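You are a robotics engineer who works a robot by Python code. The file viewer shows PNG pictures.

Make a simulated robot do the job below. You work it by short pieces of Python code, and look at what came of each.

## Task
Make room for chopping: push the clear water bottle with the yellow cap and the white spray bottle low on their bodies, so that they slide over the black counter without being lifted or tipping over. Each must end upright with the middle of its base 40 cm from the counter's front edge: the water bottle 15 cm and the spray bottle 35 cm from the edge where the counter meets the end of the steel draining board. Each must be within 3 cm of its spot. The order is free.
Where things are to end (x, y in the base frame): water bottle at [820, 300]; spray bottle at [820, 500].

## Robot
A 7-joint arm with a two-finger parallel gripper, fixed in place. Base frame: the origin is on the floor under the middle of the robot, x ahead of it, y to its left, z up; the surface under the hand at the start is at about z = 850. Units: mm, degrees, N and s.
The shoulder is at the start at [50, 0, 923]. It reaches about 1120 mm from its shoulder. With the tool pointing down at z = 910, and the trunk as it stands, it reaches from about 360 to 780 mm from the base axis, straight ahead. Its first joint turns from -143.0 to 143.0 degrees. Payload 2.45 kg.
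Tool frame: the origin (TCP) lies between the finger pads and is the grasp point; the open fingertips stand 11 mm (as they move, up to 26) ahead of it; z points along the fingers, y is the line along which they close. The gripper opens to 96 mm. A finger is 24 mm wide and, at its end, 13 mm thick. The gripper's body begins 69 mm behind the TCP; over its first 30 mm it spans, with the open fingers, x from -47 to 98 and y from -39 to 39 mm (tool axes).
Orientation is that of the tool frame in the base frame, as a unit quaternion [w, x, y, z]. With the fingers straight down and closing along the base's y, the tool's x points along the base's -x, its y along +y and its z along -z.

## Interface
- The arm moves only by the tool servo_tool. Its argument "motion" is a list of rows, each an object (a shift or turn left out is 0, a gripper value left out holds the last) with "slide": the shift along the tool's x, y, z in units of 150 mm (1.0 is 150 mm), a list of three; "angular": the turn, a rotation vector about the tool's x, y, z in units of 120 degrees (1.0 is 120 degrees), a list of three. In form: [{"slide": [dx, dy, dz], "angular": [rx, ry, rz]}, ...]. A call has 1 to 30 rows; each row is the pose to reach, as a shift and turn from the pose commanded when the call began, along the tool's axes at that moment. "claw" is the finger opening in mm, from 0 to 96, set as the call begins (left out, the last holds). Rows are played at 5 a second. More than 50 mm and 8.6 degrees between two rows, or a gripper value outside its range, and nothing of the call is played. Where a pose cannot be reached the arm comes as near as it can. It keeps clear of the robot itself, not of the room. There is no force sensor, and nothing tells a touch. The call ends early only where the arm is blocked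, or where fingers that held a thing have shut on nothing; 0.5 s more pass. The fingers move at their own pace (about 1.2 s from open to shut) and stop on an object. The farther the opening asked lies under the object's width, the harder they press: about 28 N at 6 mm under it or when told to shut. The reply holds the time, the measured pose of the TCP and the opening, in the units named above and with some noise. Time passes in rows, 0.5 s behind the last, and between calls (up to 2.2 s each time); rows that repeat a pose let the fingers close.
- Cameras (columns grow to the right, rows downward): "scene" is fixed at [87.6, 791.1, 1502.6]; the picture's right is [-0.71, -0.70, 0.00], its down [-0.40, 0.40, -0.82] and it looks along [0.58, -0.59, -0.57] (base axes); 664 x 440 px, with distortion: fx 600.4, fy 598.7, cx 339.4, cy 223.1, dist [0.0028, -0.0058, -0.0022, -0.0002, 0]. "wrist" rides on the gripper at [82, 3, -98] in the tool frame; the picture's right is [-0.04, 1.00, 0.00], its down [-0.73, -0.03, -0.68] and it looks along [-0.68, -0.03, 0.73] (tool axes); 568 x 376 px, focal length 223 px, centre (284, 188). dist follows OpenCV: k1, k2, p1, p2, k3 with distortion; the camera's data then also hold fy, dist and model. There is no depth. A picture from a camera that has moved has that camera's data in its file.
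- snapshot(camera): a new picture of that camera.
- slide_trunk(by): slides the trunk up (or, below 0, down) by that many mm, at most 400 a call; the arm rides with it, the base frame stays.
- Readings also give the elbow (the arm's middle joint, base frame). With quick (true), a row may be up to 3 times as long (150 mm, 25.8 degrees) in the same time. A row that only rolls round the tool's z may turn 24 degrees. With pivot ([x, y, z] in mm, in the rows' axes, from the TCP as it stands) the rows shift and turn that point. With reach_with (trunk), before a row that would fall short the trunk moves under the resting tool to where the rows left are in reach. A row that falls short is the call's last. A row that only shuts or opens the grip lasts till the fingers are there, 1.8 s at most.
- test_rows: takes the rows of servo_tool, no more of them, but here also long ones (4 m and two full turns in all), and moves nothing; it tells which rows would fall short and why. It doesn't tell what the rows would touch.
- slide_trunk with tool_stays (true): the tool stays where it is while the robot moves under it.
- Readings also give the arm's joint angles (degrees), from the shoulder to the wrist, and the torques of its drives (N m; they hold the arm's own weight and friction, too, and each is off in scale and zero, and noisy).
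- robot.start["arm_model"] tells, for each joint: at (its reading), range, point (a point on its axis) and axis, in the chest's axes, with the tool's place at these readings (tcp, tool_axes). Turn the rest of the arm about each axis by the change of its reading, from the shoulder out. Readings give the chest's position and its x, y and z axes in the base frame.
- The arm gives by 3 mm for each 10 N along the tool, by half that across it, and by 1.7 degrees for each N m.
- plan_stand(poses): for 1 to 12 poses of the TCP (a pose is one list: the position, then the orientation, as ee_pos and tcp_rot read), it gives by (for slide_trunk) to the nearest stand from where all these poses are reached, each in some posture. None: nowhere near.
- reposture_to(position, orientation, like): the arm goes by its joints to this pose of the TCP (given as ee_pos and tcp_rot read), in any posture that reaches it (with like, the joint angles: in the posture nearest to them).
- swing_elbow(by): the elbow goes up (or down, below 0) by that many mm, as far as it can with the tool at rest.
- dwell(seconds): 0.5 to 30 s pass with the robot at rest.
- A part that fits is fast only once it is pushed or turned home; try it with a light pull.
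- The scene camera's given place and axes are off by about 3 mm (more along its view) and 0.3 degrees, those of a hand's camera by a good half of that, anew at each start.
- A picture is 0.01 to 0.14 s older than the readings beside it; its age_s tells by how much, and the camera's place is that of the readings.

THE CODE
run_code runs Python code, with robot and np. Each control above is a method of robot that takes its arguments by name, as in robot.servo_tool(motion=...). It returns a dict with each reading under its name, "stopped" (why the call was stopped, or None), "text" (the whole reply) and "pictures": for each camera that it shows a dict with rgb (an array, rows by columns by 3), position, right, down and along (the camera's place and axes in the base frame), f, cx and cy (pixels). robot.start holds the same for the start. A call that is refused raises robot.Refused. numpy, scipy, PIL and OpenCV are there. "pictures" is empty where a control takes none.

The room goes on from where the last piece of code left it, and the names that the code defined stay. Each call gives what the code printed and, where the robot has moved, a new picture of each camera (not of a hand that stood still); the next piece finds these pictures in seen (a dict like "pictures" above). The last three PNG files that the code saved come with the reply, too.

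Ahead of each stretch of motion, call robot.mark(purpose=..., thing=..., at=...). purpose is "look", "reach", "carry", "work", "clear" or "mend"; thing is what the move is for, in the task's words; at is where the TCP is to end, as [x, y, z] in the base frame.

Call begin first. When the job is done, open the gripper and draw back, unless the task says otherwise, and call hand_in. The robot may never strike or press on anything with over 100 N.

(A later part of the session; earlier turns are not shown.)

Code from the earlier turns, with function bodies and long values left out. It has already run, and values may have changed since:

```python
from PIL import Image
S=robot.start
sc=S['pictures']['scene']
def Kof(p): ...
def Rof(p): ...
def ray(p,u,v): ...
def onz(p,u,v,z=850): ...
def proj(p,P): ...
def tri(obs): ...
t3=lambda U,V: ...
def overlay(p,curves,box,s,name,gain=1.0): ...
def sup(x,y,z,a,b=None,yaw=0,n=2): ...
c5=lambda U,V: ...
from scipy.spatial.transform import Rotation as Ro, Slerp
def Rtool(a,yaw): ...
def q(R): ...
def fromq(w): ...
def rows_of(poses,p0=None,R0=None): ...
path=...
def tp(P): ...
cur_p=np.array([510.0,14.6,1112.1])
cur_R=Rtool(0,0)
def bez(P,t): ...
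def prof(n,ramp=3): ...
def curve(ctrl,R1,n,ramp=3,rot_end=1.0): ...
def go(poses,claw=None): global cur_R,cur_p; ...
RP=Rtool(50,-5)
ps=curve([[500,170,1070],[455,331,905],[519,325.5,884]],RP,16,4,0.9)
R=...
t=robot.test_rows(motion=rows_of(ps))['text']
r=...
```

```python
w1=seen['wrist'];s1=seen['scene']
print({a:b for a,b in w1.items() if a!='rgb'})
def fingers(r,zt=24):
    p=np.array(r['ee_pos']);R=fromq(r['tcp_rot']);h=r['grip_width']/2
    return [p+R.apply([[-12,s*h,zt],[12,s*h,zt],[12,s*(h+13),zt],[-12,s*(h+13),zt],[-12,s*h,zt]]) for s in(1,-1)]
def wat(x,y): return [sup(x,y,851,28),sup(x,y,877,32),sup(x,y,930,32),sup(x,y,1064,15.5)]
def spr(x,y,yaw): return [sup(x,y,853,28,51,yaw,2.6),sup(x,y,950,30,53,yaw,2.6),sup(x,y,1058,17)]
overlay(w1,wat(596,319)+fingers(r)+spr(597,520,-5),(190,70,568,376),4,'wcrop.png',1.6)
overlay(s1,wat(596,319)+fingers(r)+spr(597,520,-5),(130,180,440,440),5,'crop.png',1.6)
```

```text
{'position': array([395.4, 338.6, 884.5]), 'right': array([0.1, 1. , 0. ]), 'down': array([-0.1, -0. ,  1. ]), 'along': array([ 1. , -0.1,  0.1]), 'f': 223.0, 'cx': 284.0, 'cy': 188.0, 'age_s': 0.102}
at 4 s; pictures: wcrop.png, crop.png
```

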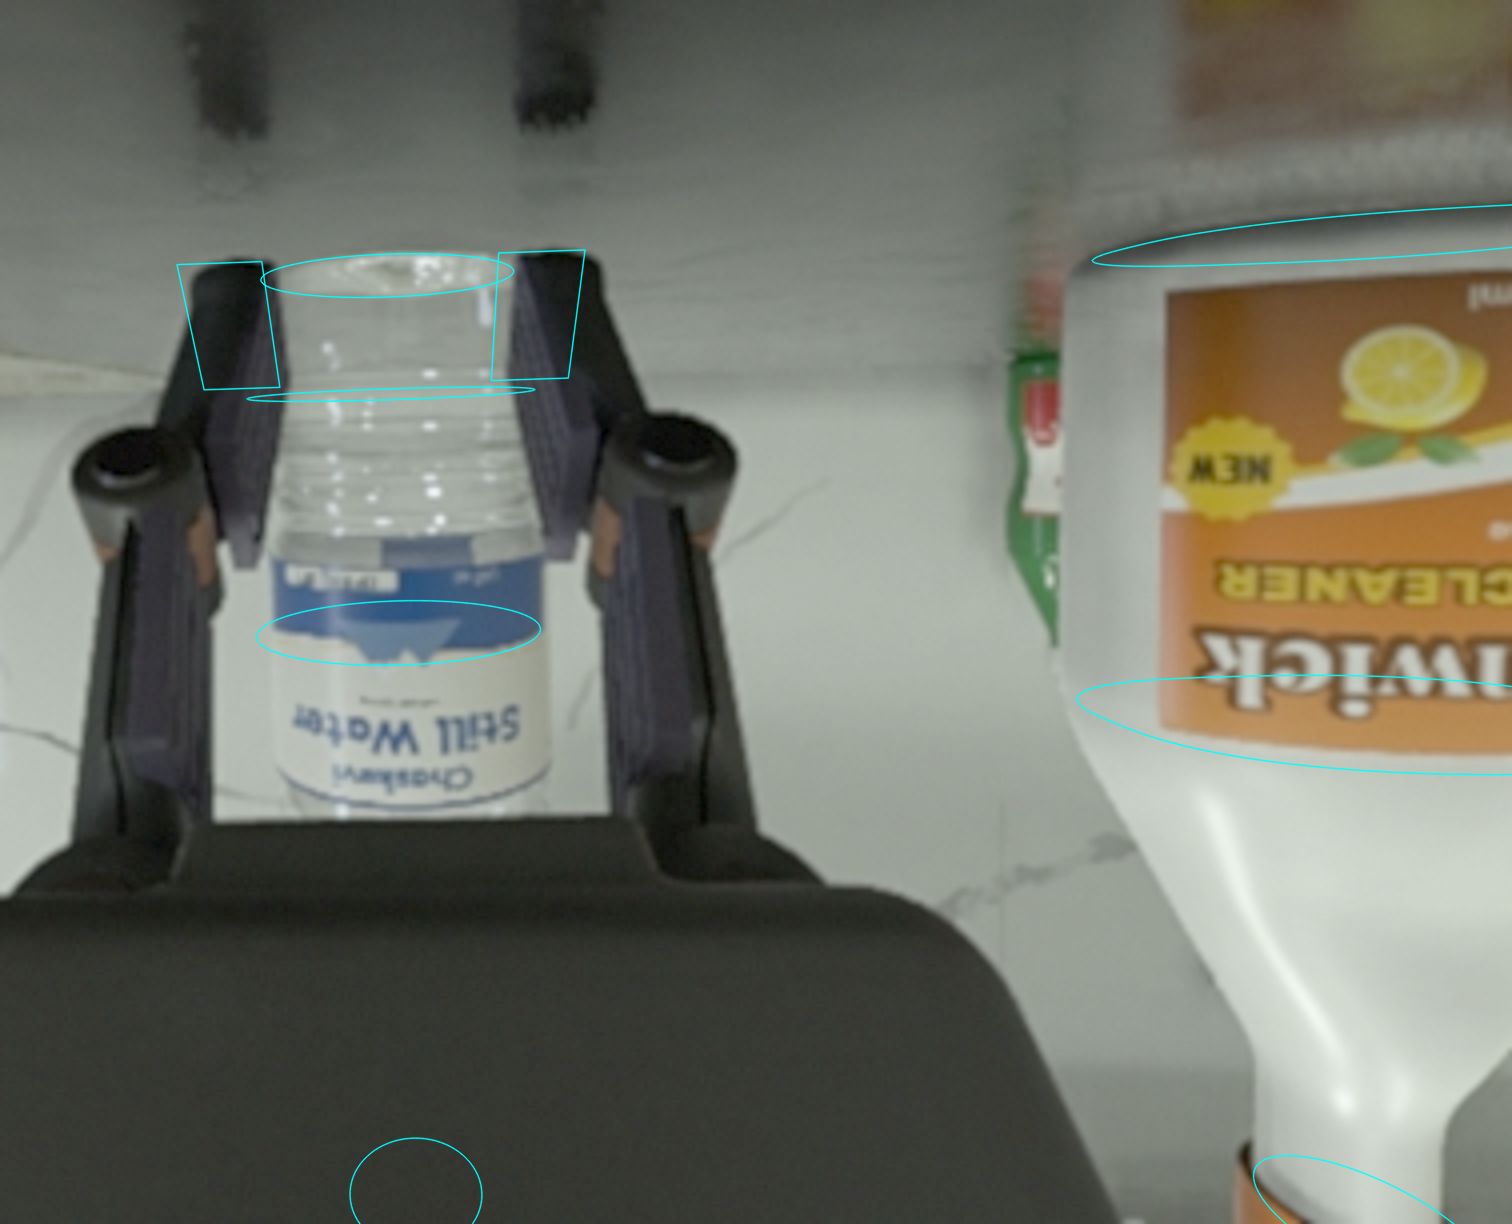

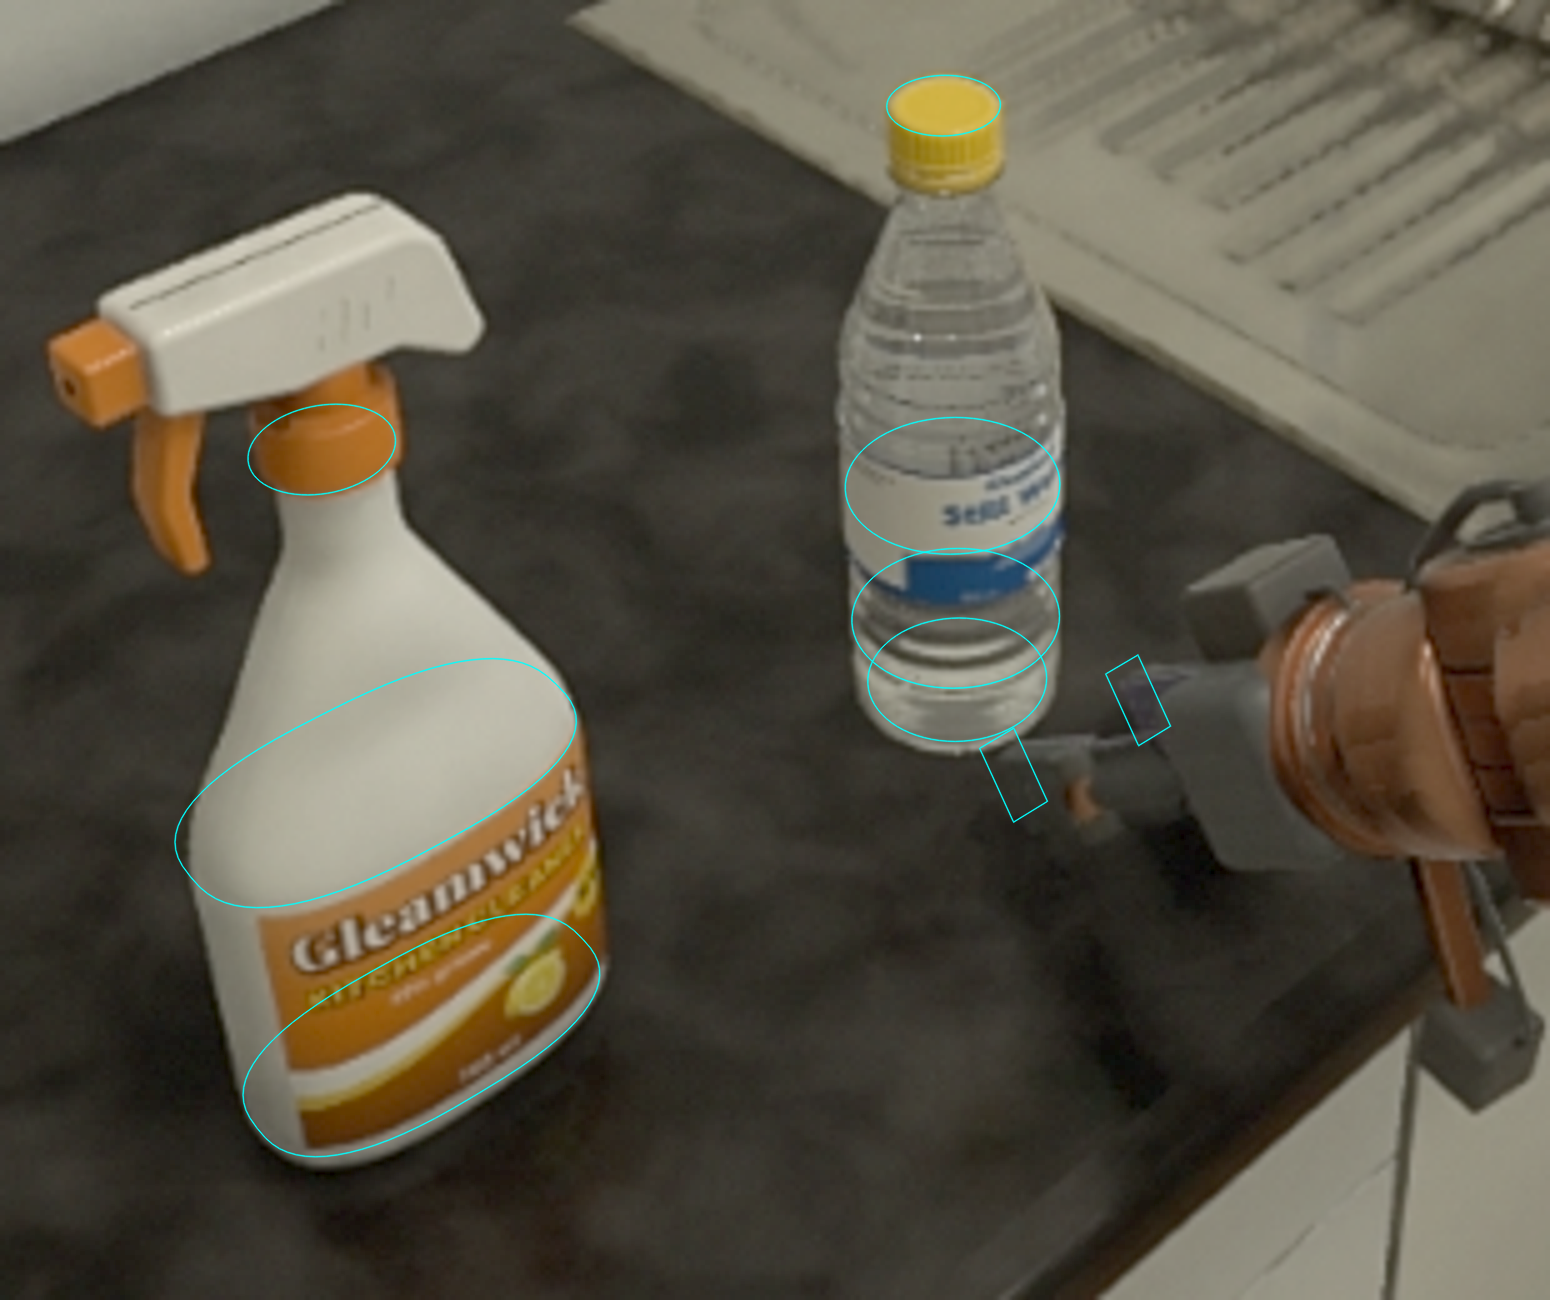

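```python
def line(P1,v):
    s=np.cumsum(v)/np.sum(v); return [(cur_p+(np.array(P1)-cur_p)*k,cur_R) for k in s]
v=[3,5,5,4,4,4,5,6,8,9]+[11]*14+[10,9,7,5,3,1.5]
end=[767.5,304.6,883]
ps=line(end,v)
t=robot.test_rows(motion=rows_of(ps))['text'];print(len(ps),sum(v),t)
if t.startswith('every'):
    robot.mark(purpose='work',thing='water bottle',at=end)
    r=go(ps)
    s2=robot.snapshot(camera='scene')['pictures']['scene'];w2=robot.snapshot(camera='wrist')['pictures']['wrist']
    overlay(s2,wat(820,300)+fingers(r),(130,100,440,360),4,'crop.png',1.6)
    overlay(w2,wat(820,300)+fingers(r),(170,70,420,320),4,'wcrop.png',1.6)
```

```text
30 242.5 every row is in reach
time_s: 10.0
ee_pos: [767.7, 306.3, 883.3]
tcp_rot: [0.423, 0.039, 0.905, -0.017]
grip_width: 36.4
joint angles: [-2.6, 20.0, -25.2, 14.8, -42.0, 9.6, 93.1]
joint torques: [-0.86, -22.81, 4.77, -6.33, -0.97, -0.18, -0.03]
elbow: [411.9, 237.5, 1183.9]
joints allow a turn about the tool's z of: [90.0, -280.0]
trunk travel left (down, up): [-583.0, 57.0]
chest position: [-0.3, -0.4, 1008.4]
chest axes: [[1.0, 0.0, 0.0], [0.0, 1.0, -0.0002], [0.0, 0.0002, 1.0]]
cmd [767.5 304.6 883. ] rot err [-0.2 -0.1  0. ]
at 10 s; pictures: scene, wrist, crop.png, wcrop.png
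```

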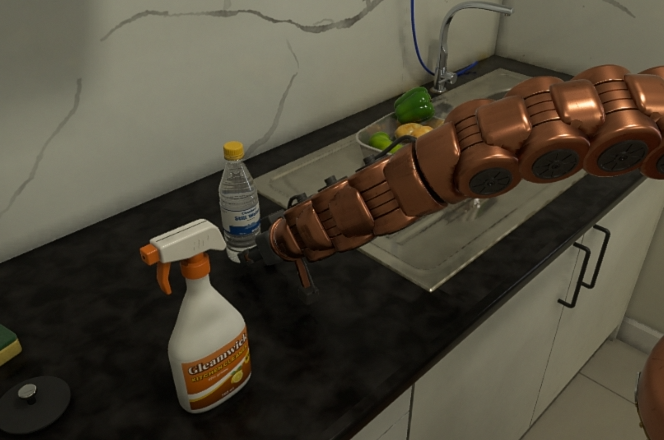

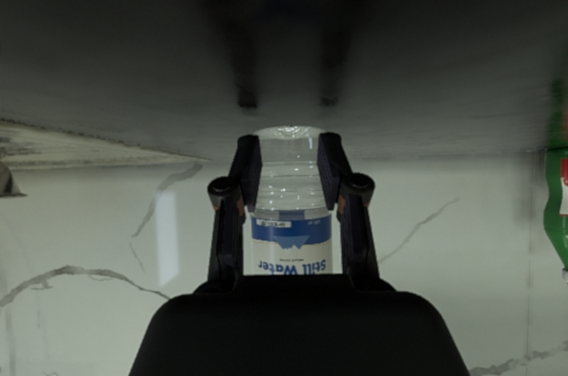

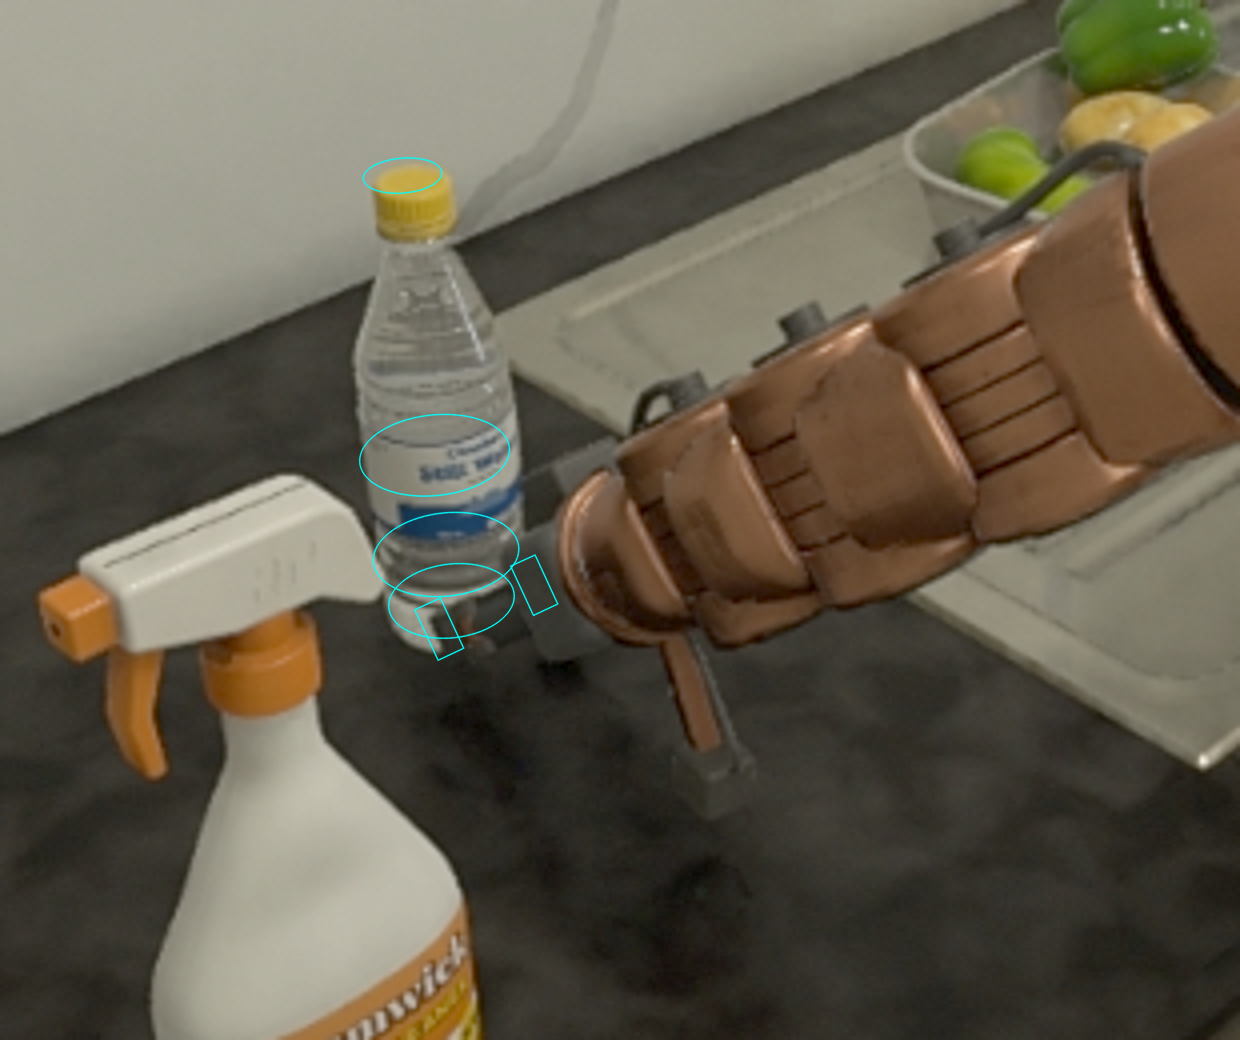

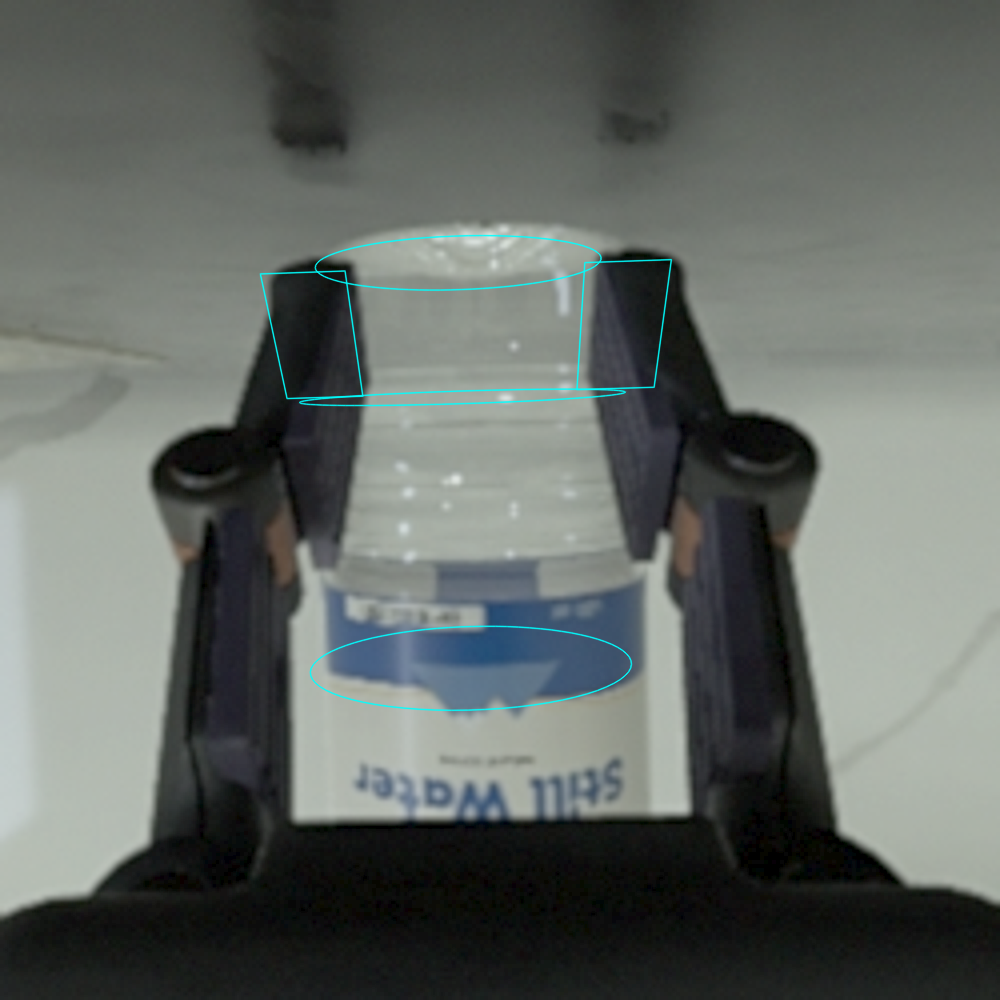

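```python
print('water',onz(s2,130+414.5/4-.5,100+183.5/4-.5,1064))
end=[520,526,883]
ps=curve([[560,322,890],[455,320,915],[465,531,890],end],RP,17,4)
foot=sup(597,520,0,31,55,-5,2.6)[:,:2]
hp=np.array([[x,y,z] for x,z,w in [(-12,25,40),(-14,-25,58),(-47,-69,40)] for y in np.linspace(-w,w,9)])
cl=[]
for p,R in ps:
    H=(p+R.apply(hp))[:,:2]; cl.append(np.min(np.linalg.norm(H[:,None]-foot[None],axis=2))); print(p,round(cl[-1]))
t=robot.test_rows(motion=rows_of(ps+[([650,515,882],RP),([774,504,882],RP)]))['text'];print(t)
if t.startswith('every') and min(cl)>15:
    robot.mark(purpose='reach',thing='spray bottle',at=end)
    r=go(ps,claw=50)
    s3=robot.snapshot(camera='scene')['pictures']['scene'];w3=robot.snapshot(camera='wrist')['pictures']['wrist']
    overlay(s3,wat(820,300)+fingers(r)+spr(597,520,-5),(100,130,410,440),4,'crop.png',1.6)
    overlay(w3,spr(597,520,-5)+fingers(r),(170,70,420,320),4,'wcrop.png',1.6)
```

```text
water [ 810.9  300.9 1064. ]
[763.2 305.  883.1] 180
[750.5 306.  883.6] 170
[729.2 307.8 884.6] 153
[699.5 310.4 886.1] 131
[665.6 314.1 888.2] 108
[632.  319.2 890.6] 91
[598.8 326.7 893. ] 80
[566.7 338.  895.5] 73
[537.1 354.8 897.4] 72
[512.4 378.3 898.5] 64
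[495.2 407.6 898.1] 56
[486.5 440.5 896.2] 51
[485.9 474.4 893. ] 49
[493.  503.1 889.1] 44
[504.6 520.5 885.7] 34
[515.8 525.9 883.6] 24
[520. 526. 883.] 19
every row is in reach
time_s: 13.8
ee_pos: [520.4, 526.4, 883.8]
tcp_rot: [0.423, 0.039, 0.905, -0.017]
grip_width: 50.6
joint angles: [-35.3, 19.7, -25.2, 14.9, -33.9, 17.7, 108.1]
joint torques: [-0.84, -19.88, 4.39, -4.66, -1.35, 0.5, 0.07]
elbow: [223.3, 393.1, 1186.4]
joints allow a turn about the tool's z of: [70.0, -290.0]
trunk travel left (down, up): [-583.0, 57.0]
chest position: [-0.1, 0.2, 1006.4]
chest axes: [[1.0, 0.0, 0.0], [0.0, 1.0, -0.0003], [0.0, 0.0003, 1.0]]
cmd [520. 526. 883.] rot err [-0.2 -0.1  0. ]
at 14 s; pictures: scene, wrist, crop.png, wcrop.png
```

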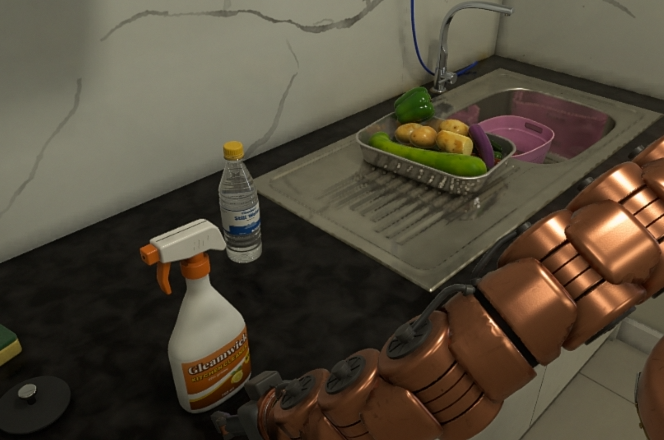

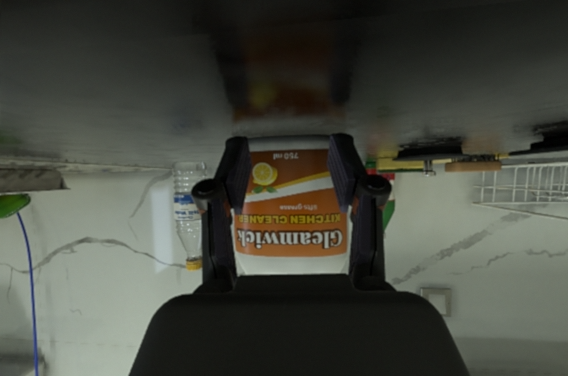

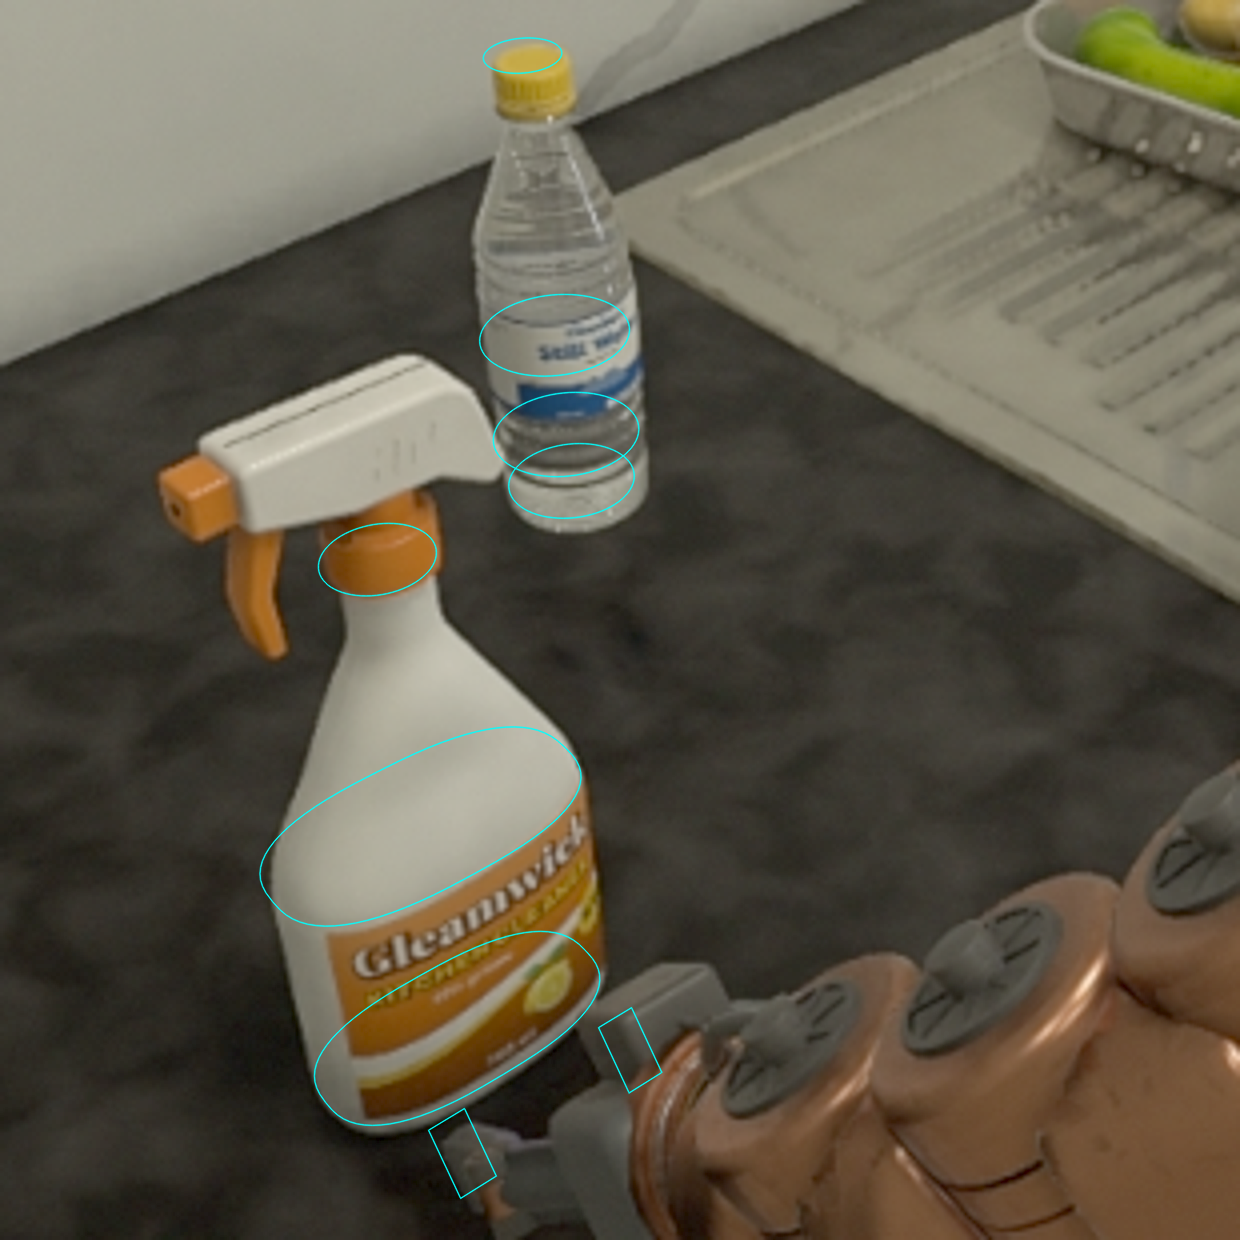

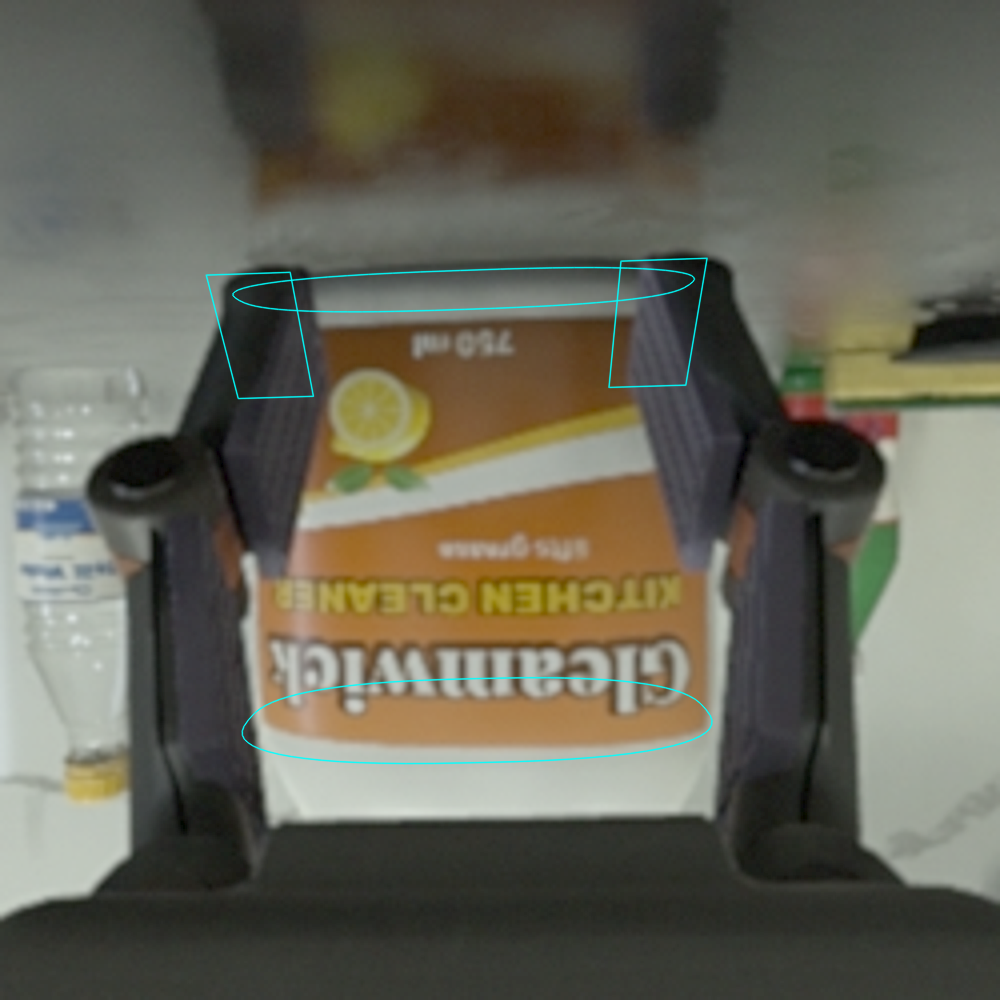

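```python
v=[3,5,5,5,4,4,4,5,7,9]+[11.5]*14+[10,9,7,5,3,1.5]
end=[773,503.5,882]
ps=line(end,v)
ps=[(np.array([p[0],p[1],max(882,883-0.3*(i+1))]),R) for i,(p,R) in enumerate(ps)]
t=robot.test_rows(motion=rows_of(ps))['text'];print(len(ps),sum(v),t)
if t.startswith('every'):
    robot.mark(purpose='work',thing='spray bottle',at=end)
    r=go(ps)
    s4=robot.snapshot(camera='scene')['pictures']['scene'];w4=robot.snapshot(camera='wrist')['pictures']['wrist']
    overlay(s4,wat(820,300)+fingers(r)+spr(820,500,-5),(30,110,310,370),5,'crop.png',1.6)
    overlay(w4,spr(820,500,-5)+fingers(r),(170,70,420,320),4,'wcrop.png',1.6)
```

```text
30 247.5 every row is in reach
time_s: 20.1
ee_pos: [773.0, 503.9, 882.0]
tcp_rot: [0.421, 0.04, 0.906, -0.018]
grip_width: 50.6
joint angles: [-33.5, 32.2, -8.9, -2.0, -46.0, 22.0, 65.3]
joint torques: [0.24, -24.13, 1.07, -7.41, -1.72, -0.52, -0.04]
elbow: [415.3, 357.5, 1064.8]
joints allow a turn about the tool's z of: [120.0, -240.0]
trunk travel left (down, up): [-583.0, 57.0]
chest position: [-0.2, 0.1, 1006.4]
chest axes: [[1.0, 0.0, 0.0001], [0.0, 1.0, -0.0002], [-0.0001, 0.0002, 1.0]]
cmd [773.  503.5 882. ] rot err [-0.   0.2  0.1]
at 20 s; pictures: scene, wrist, crop.png, wcrop.png
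```

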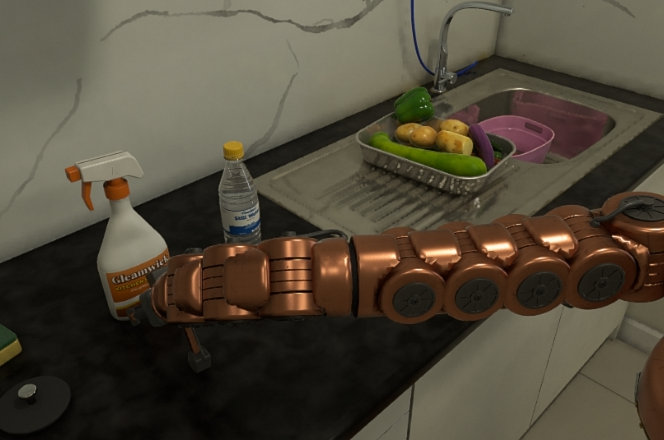

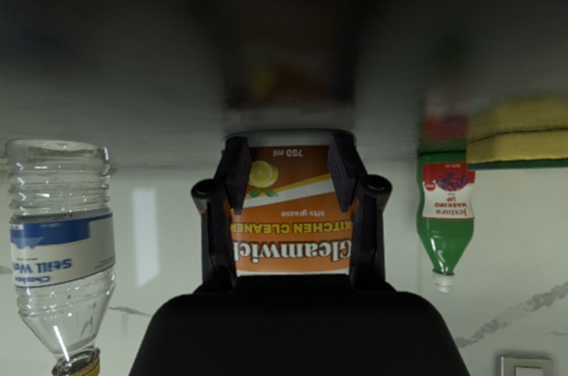

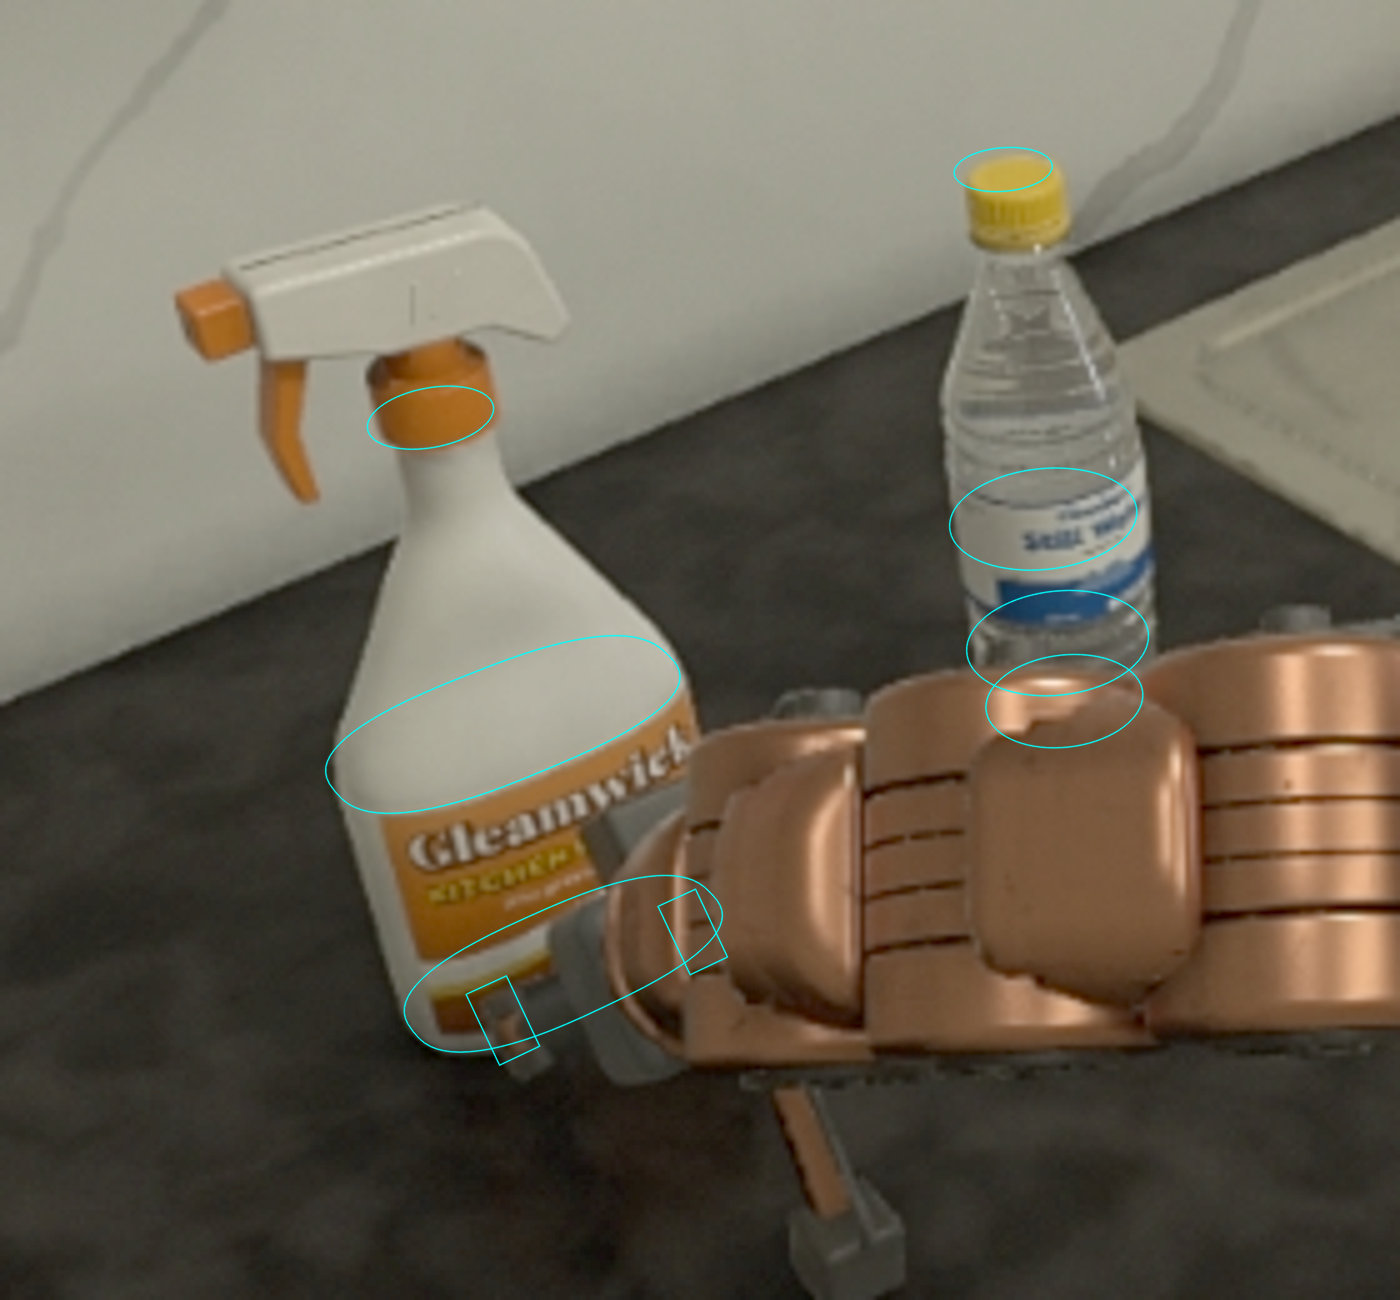

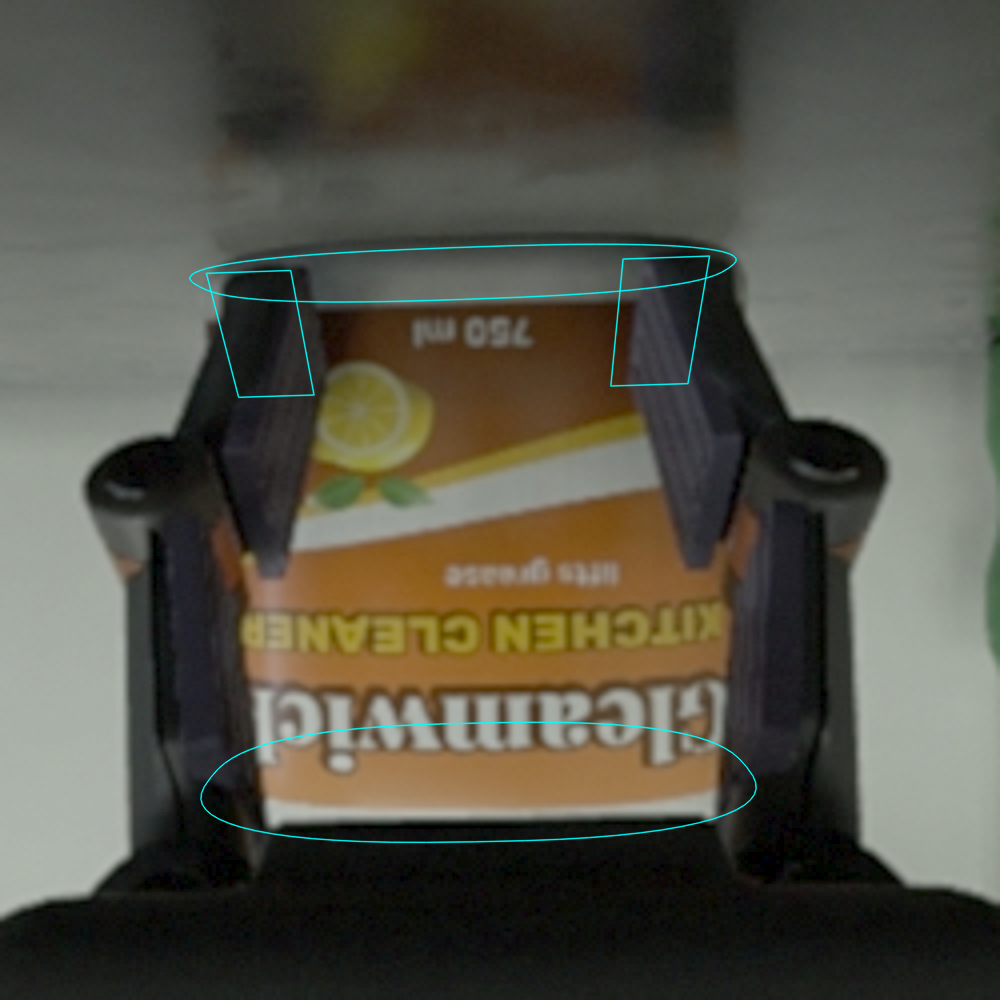

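```python
end=[610,505,950]
ps=curve([[690,510,885],end],RP,8,3)
t=robot.test_rows(motion=rows_of(ps))['text'];print(t)
if t.startswith('every'):
    robot.mark(purpose='clear',thing='spray bottle',at=end)
    r=go(ps,claw=96)
    s5=robot.snapshot(camera='scene')['pictures']['scene'];w5=robot.snapshot(camera='wrist')['pictures']['wrist']
    overlay(s5,wat(820,300)+spr(820,500,-5),(30,110,310,370),5,'crop.png',1.6)
    overlay(w5,wat(820,300)+spr(820,500,-5),(90,50,420,300),4,'wcrop.png',1.6)
```

```text
every row is in reach
time_s: 22.1
ee_pos: [610.3, 505.4, 949.8]
tcp_rot: [0.424, 0.039, 0.905, -0.018]
grip_width: 96.1
joint angles: [-29.5, 19.4, -21.5, 12.8, -34.3, 17.9, 94.1]
joint torques: [-1.35, -21.95, 4.5, -4.63, -1.47, -0.31, -0.01]
elbow: [288.9, 366.0, 1223.3]
joints allow a turn about the tool's z of: [80.0, -270.0]
trunk travel left (down, up): [-583.0, 57.0]
chest position: [-0.5, -0.2, 1008.9]
chest axes: [[1.0, -0.0002, 0.0], [0.0002, 1.0, -0.0003], [0.0, 0.0003, 1.0]]
cmd [610. 505. 950.] rot err [-0.1 -0.2 -0. ]
at 22 s; pictures: scene, wrist, crop.png, wcrop.png
```

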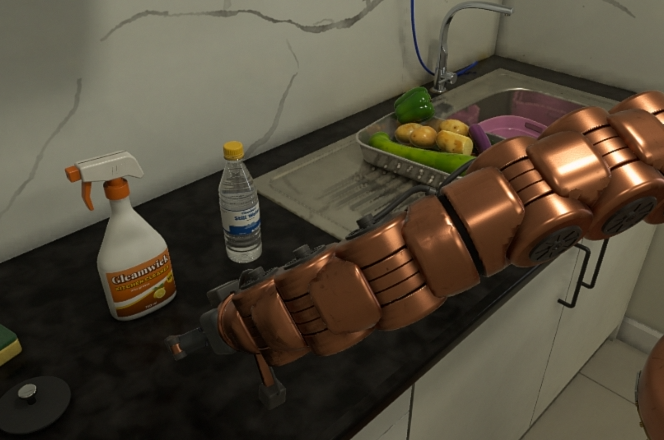

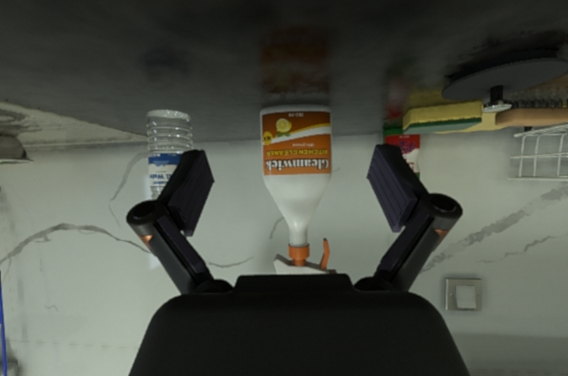

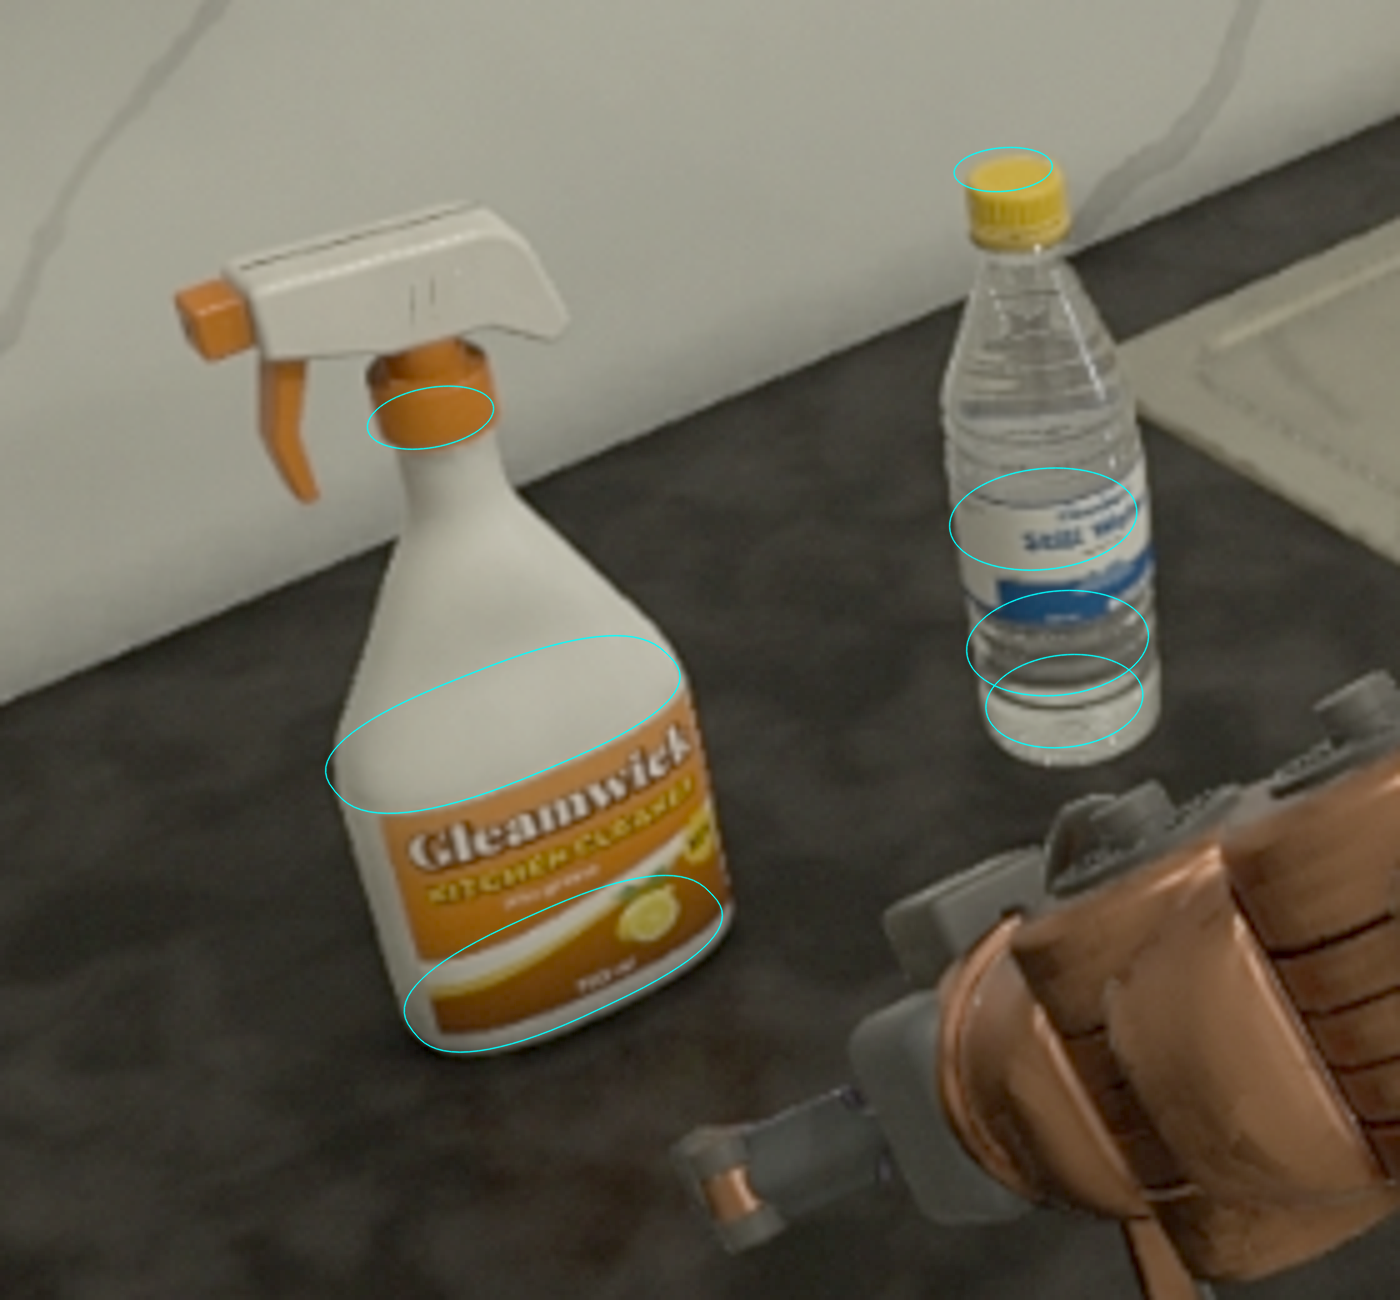

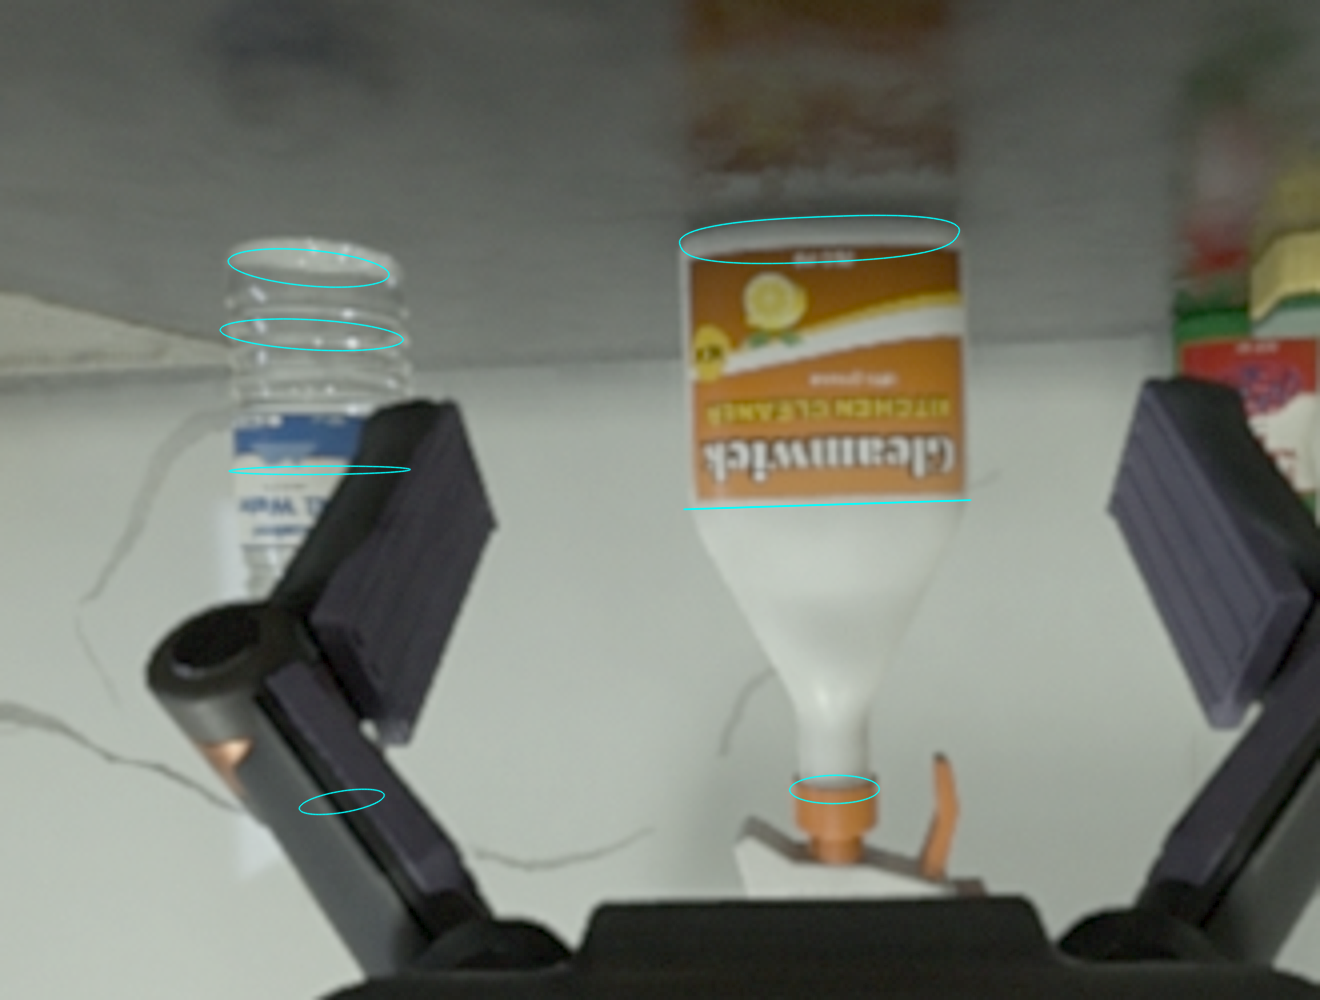

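Request:
hand_in()

```text
Handed in.
```

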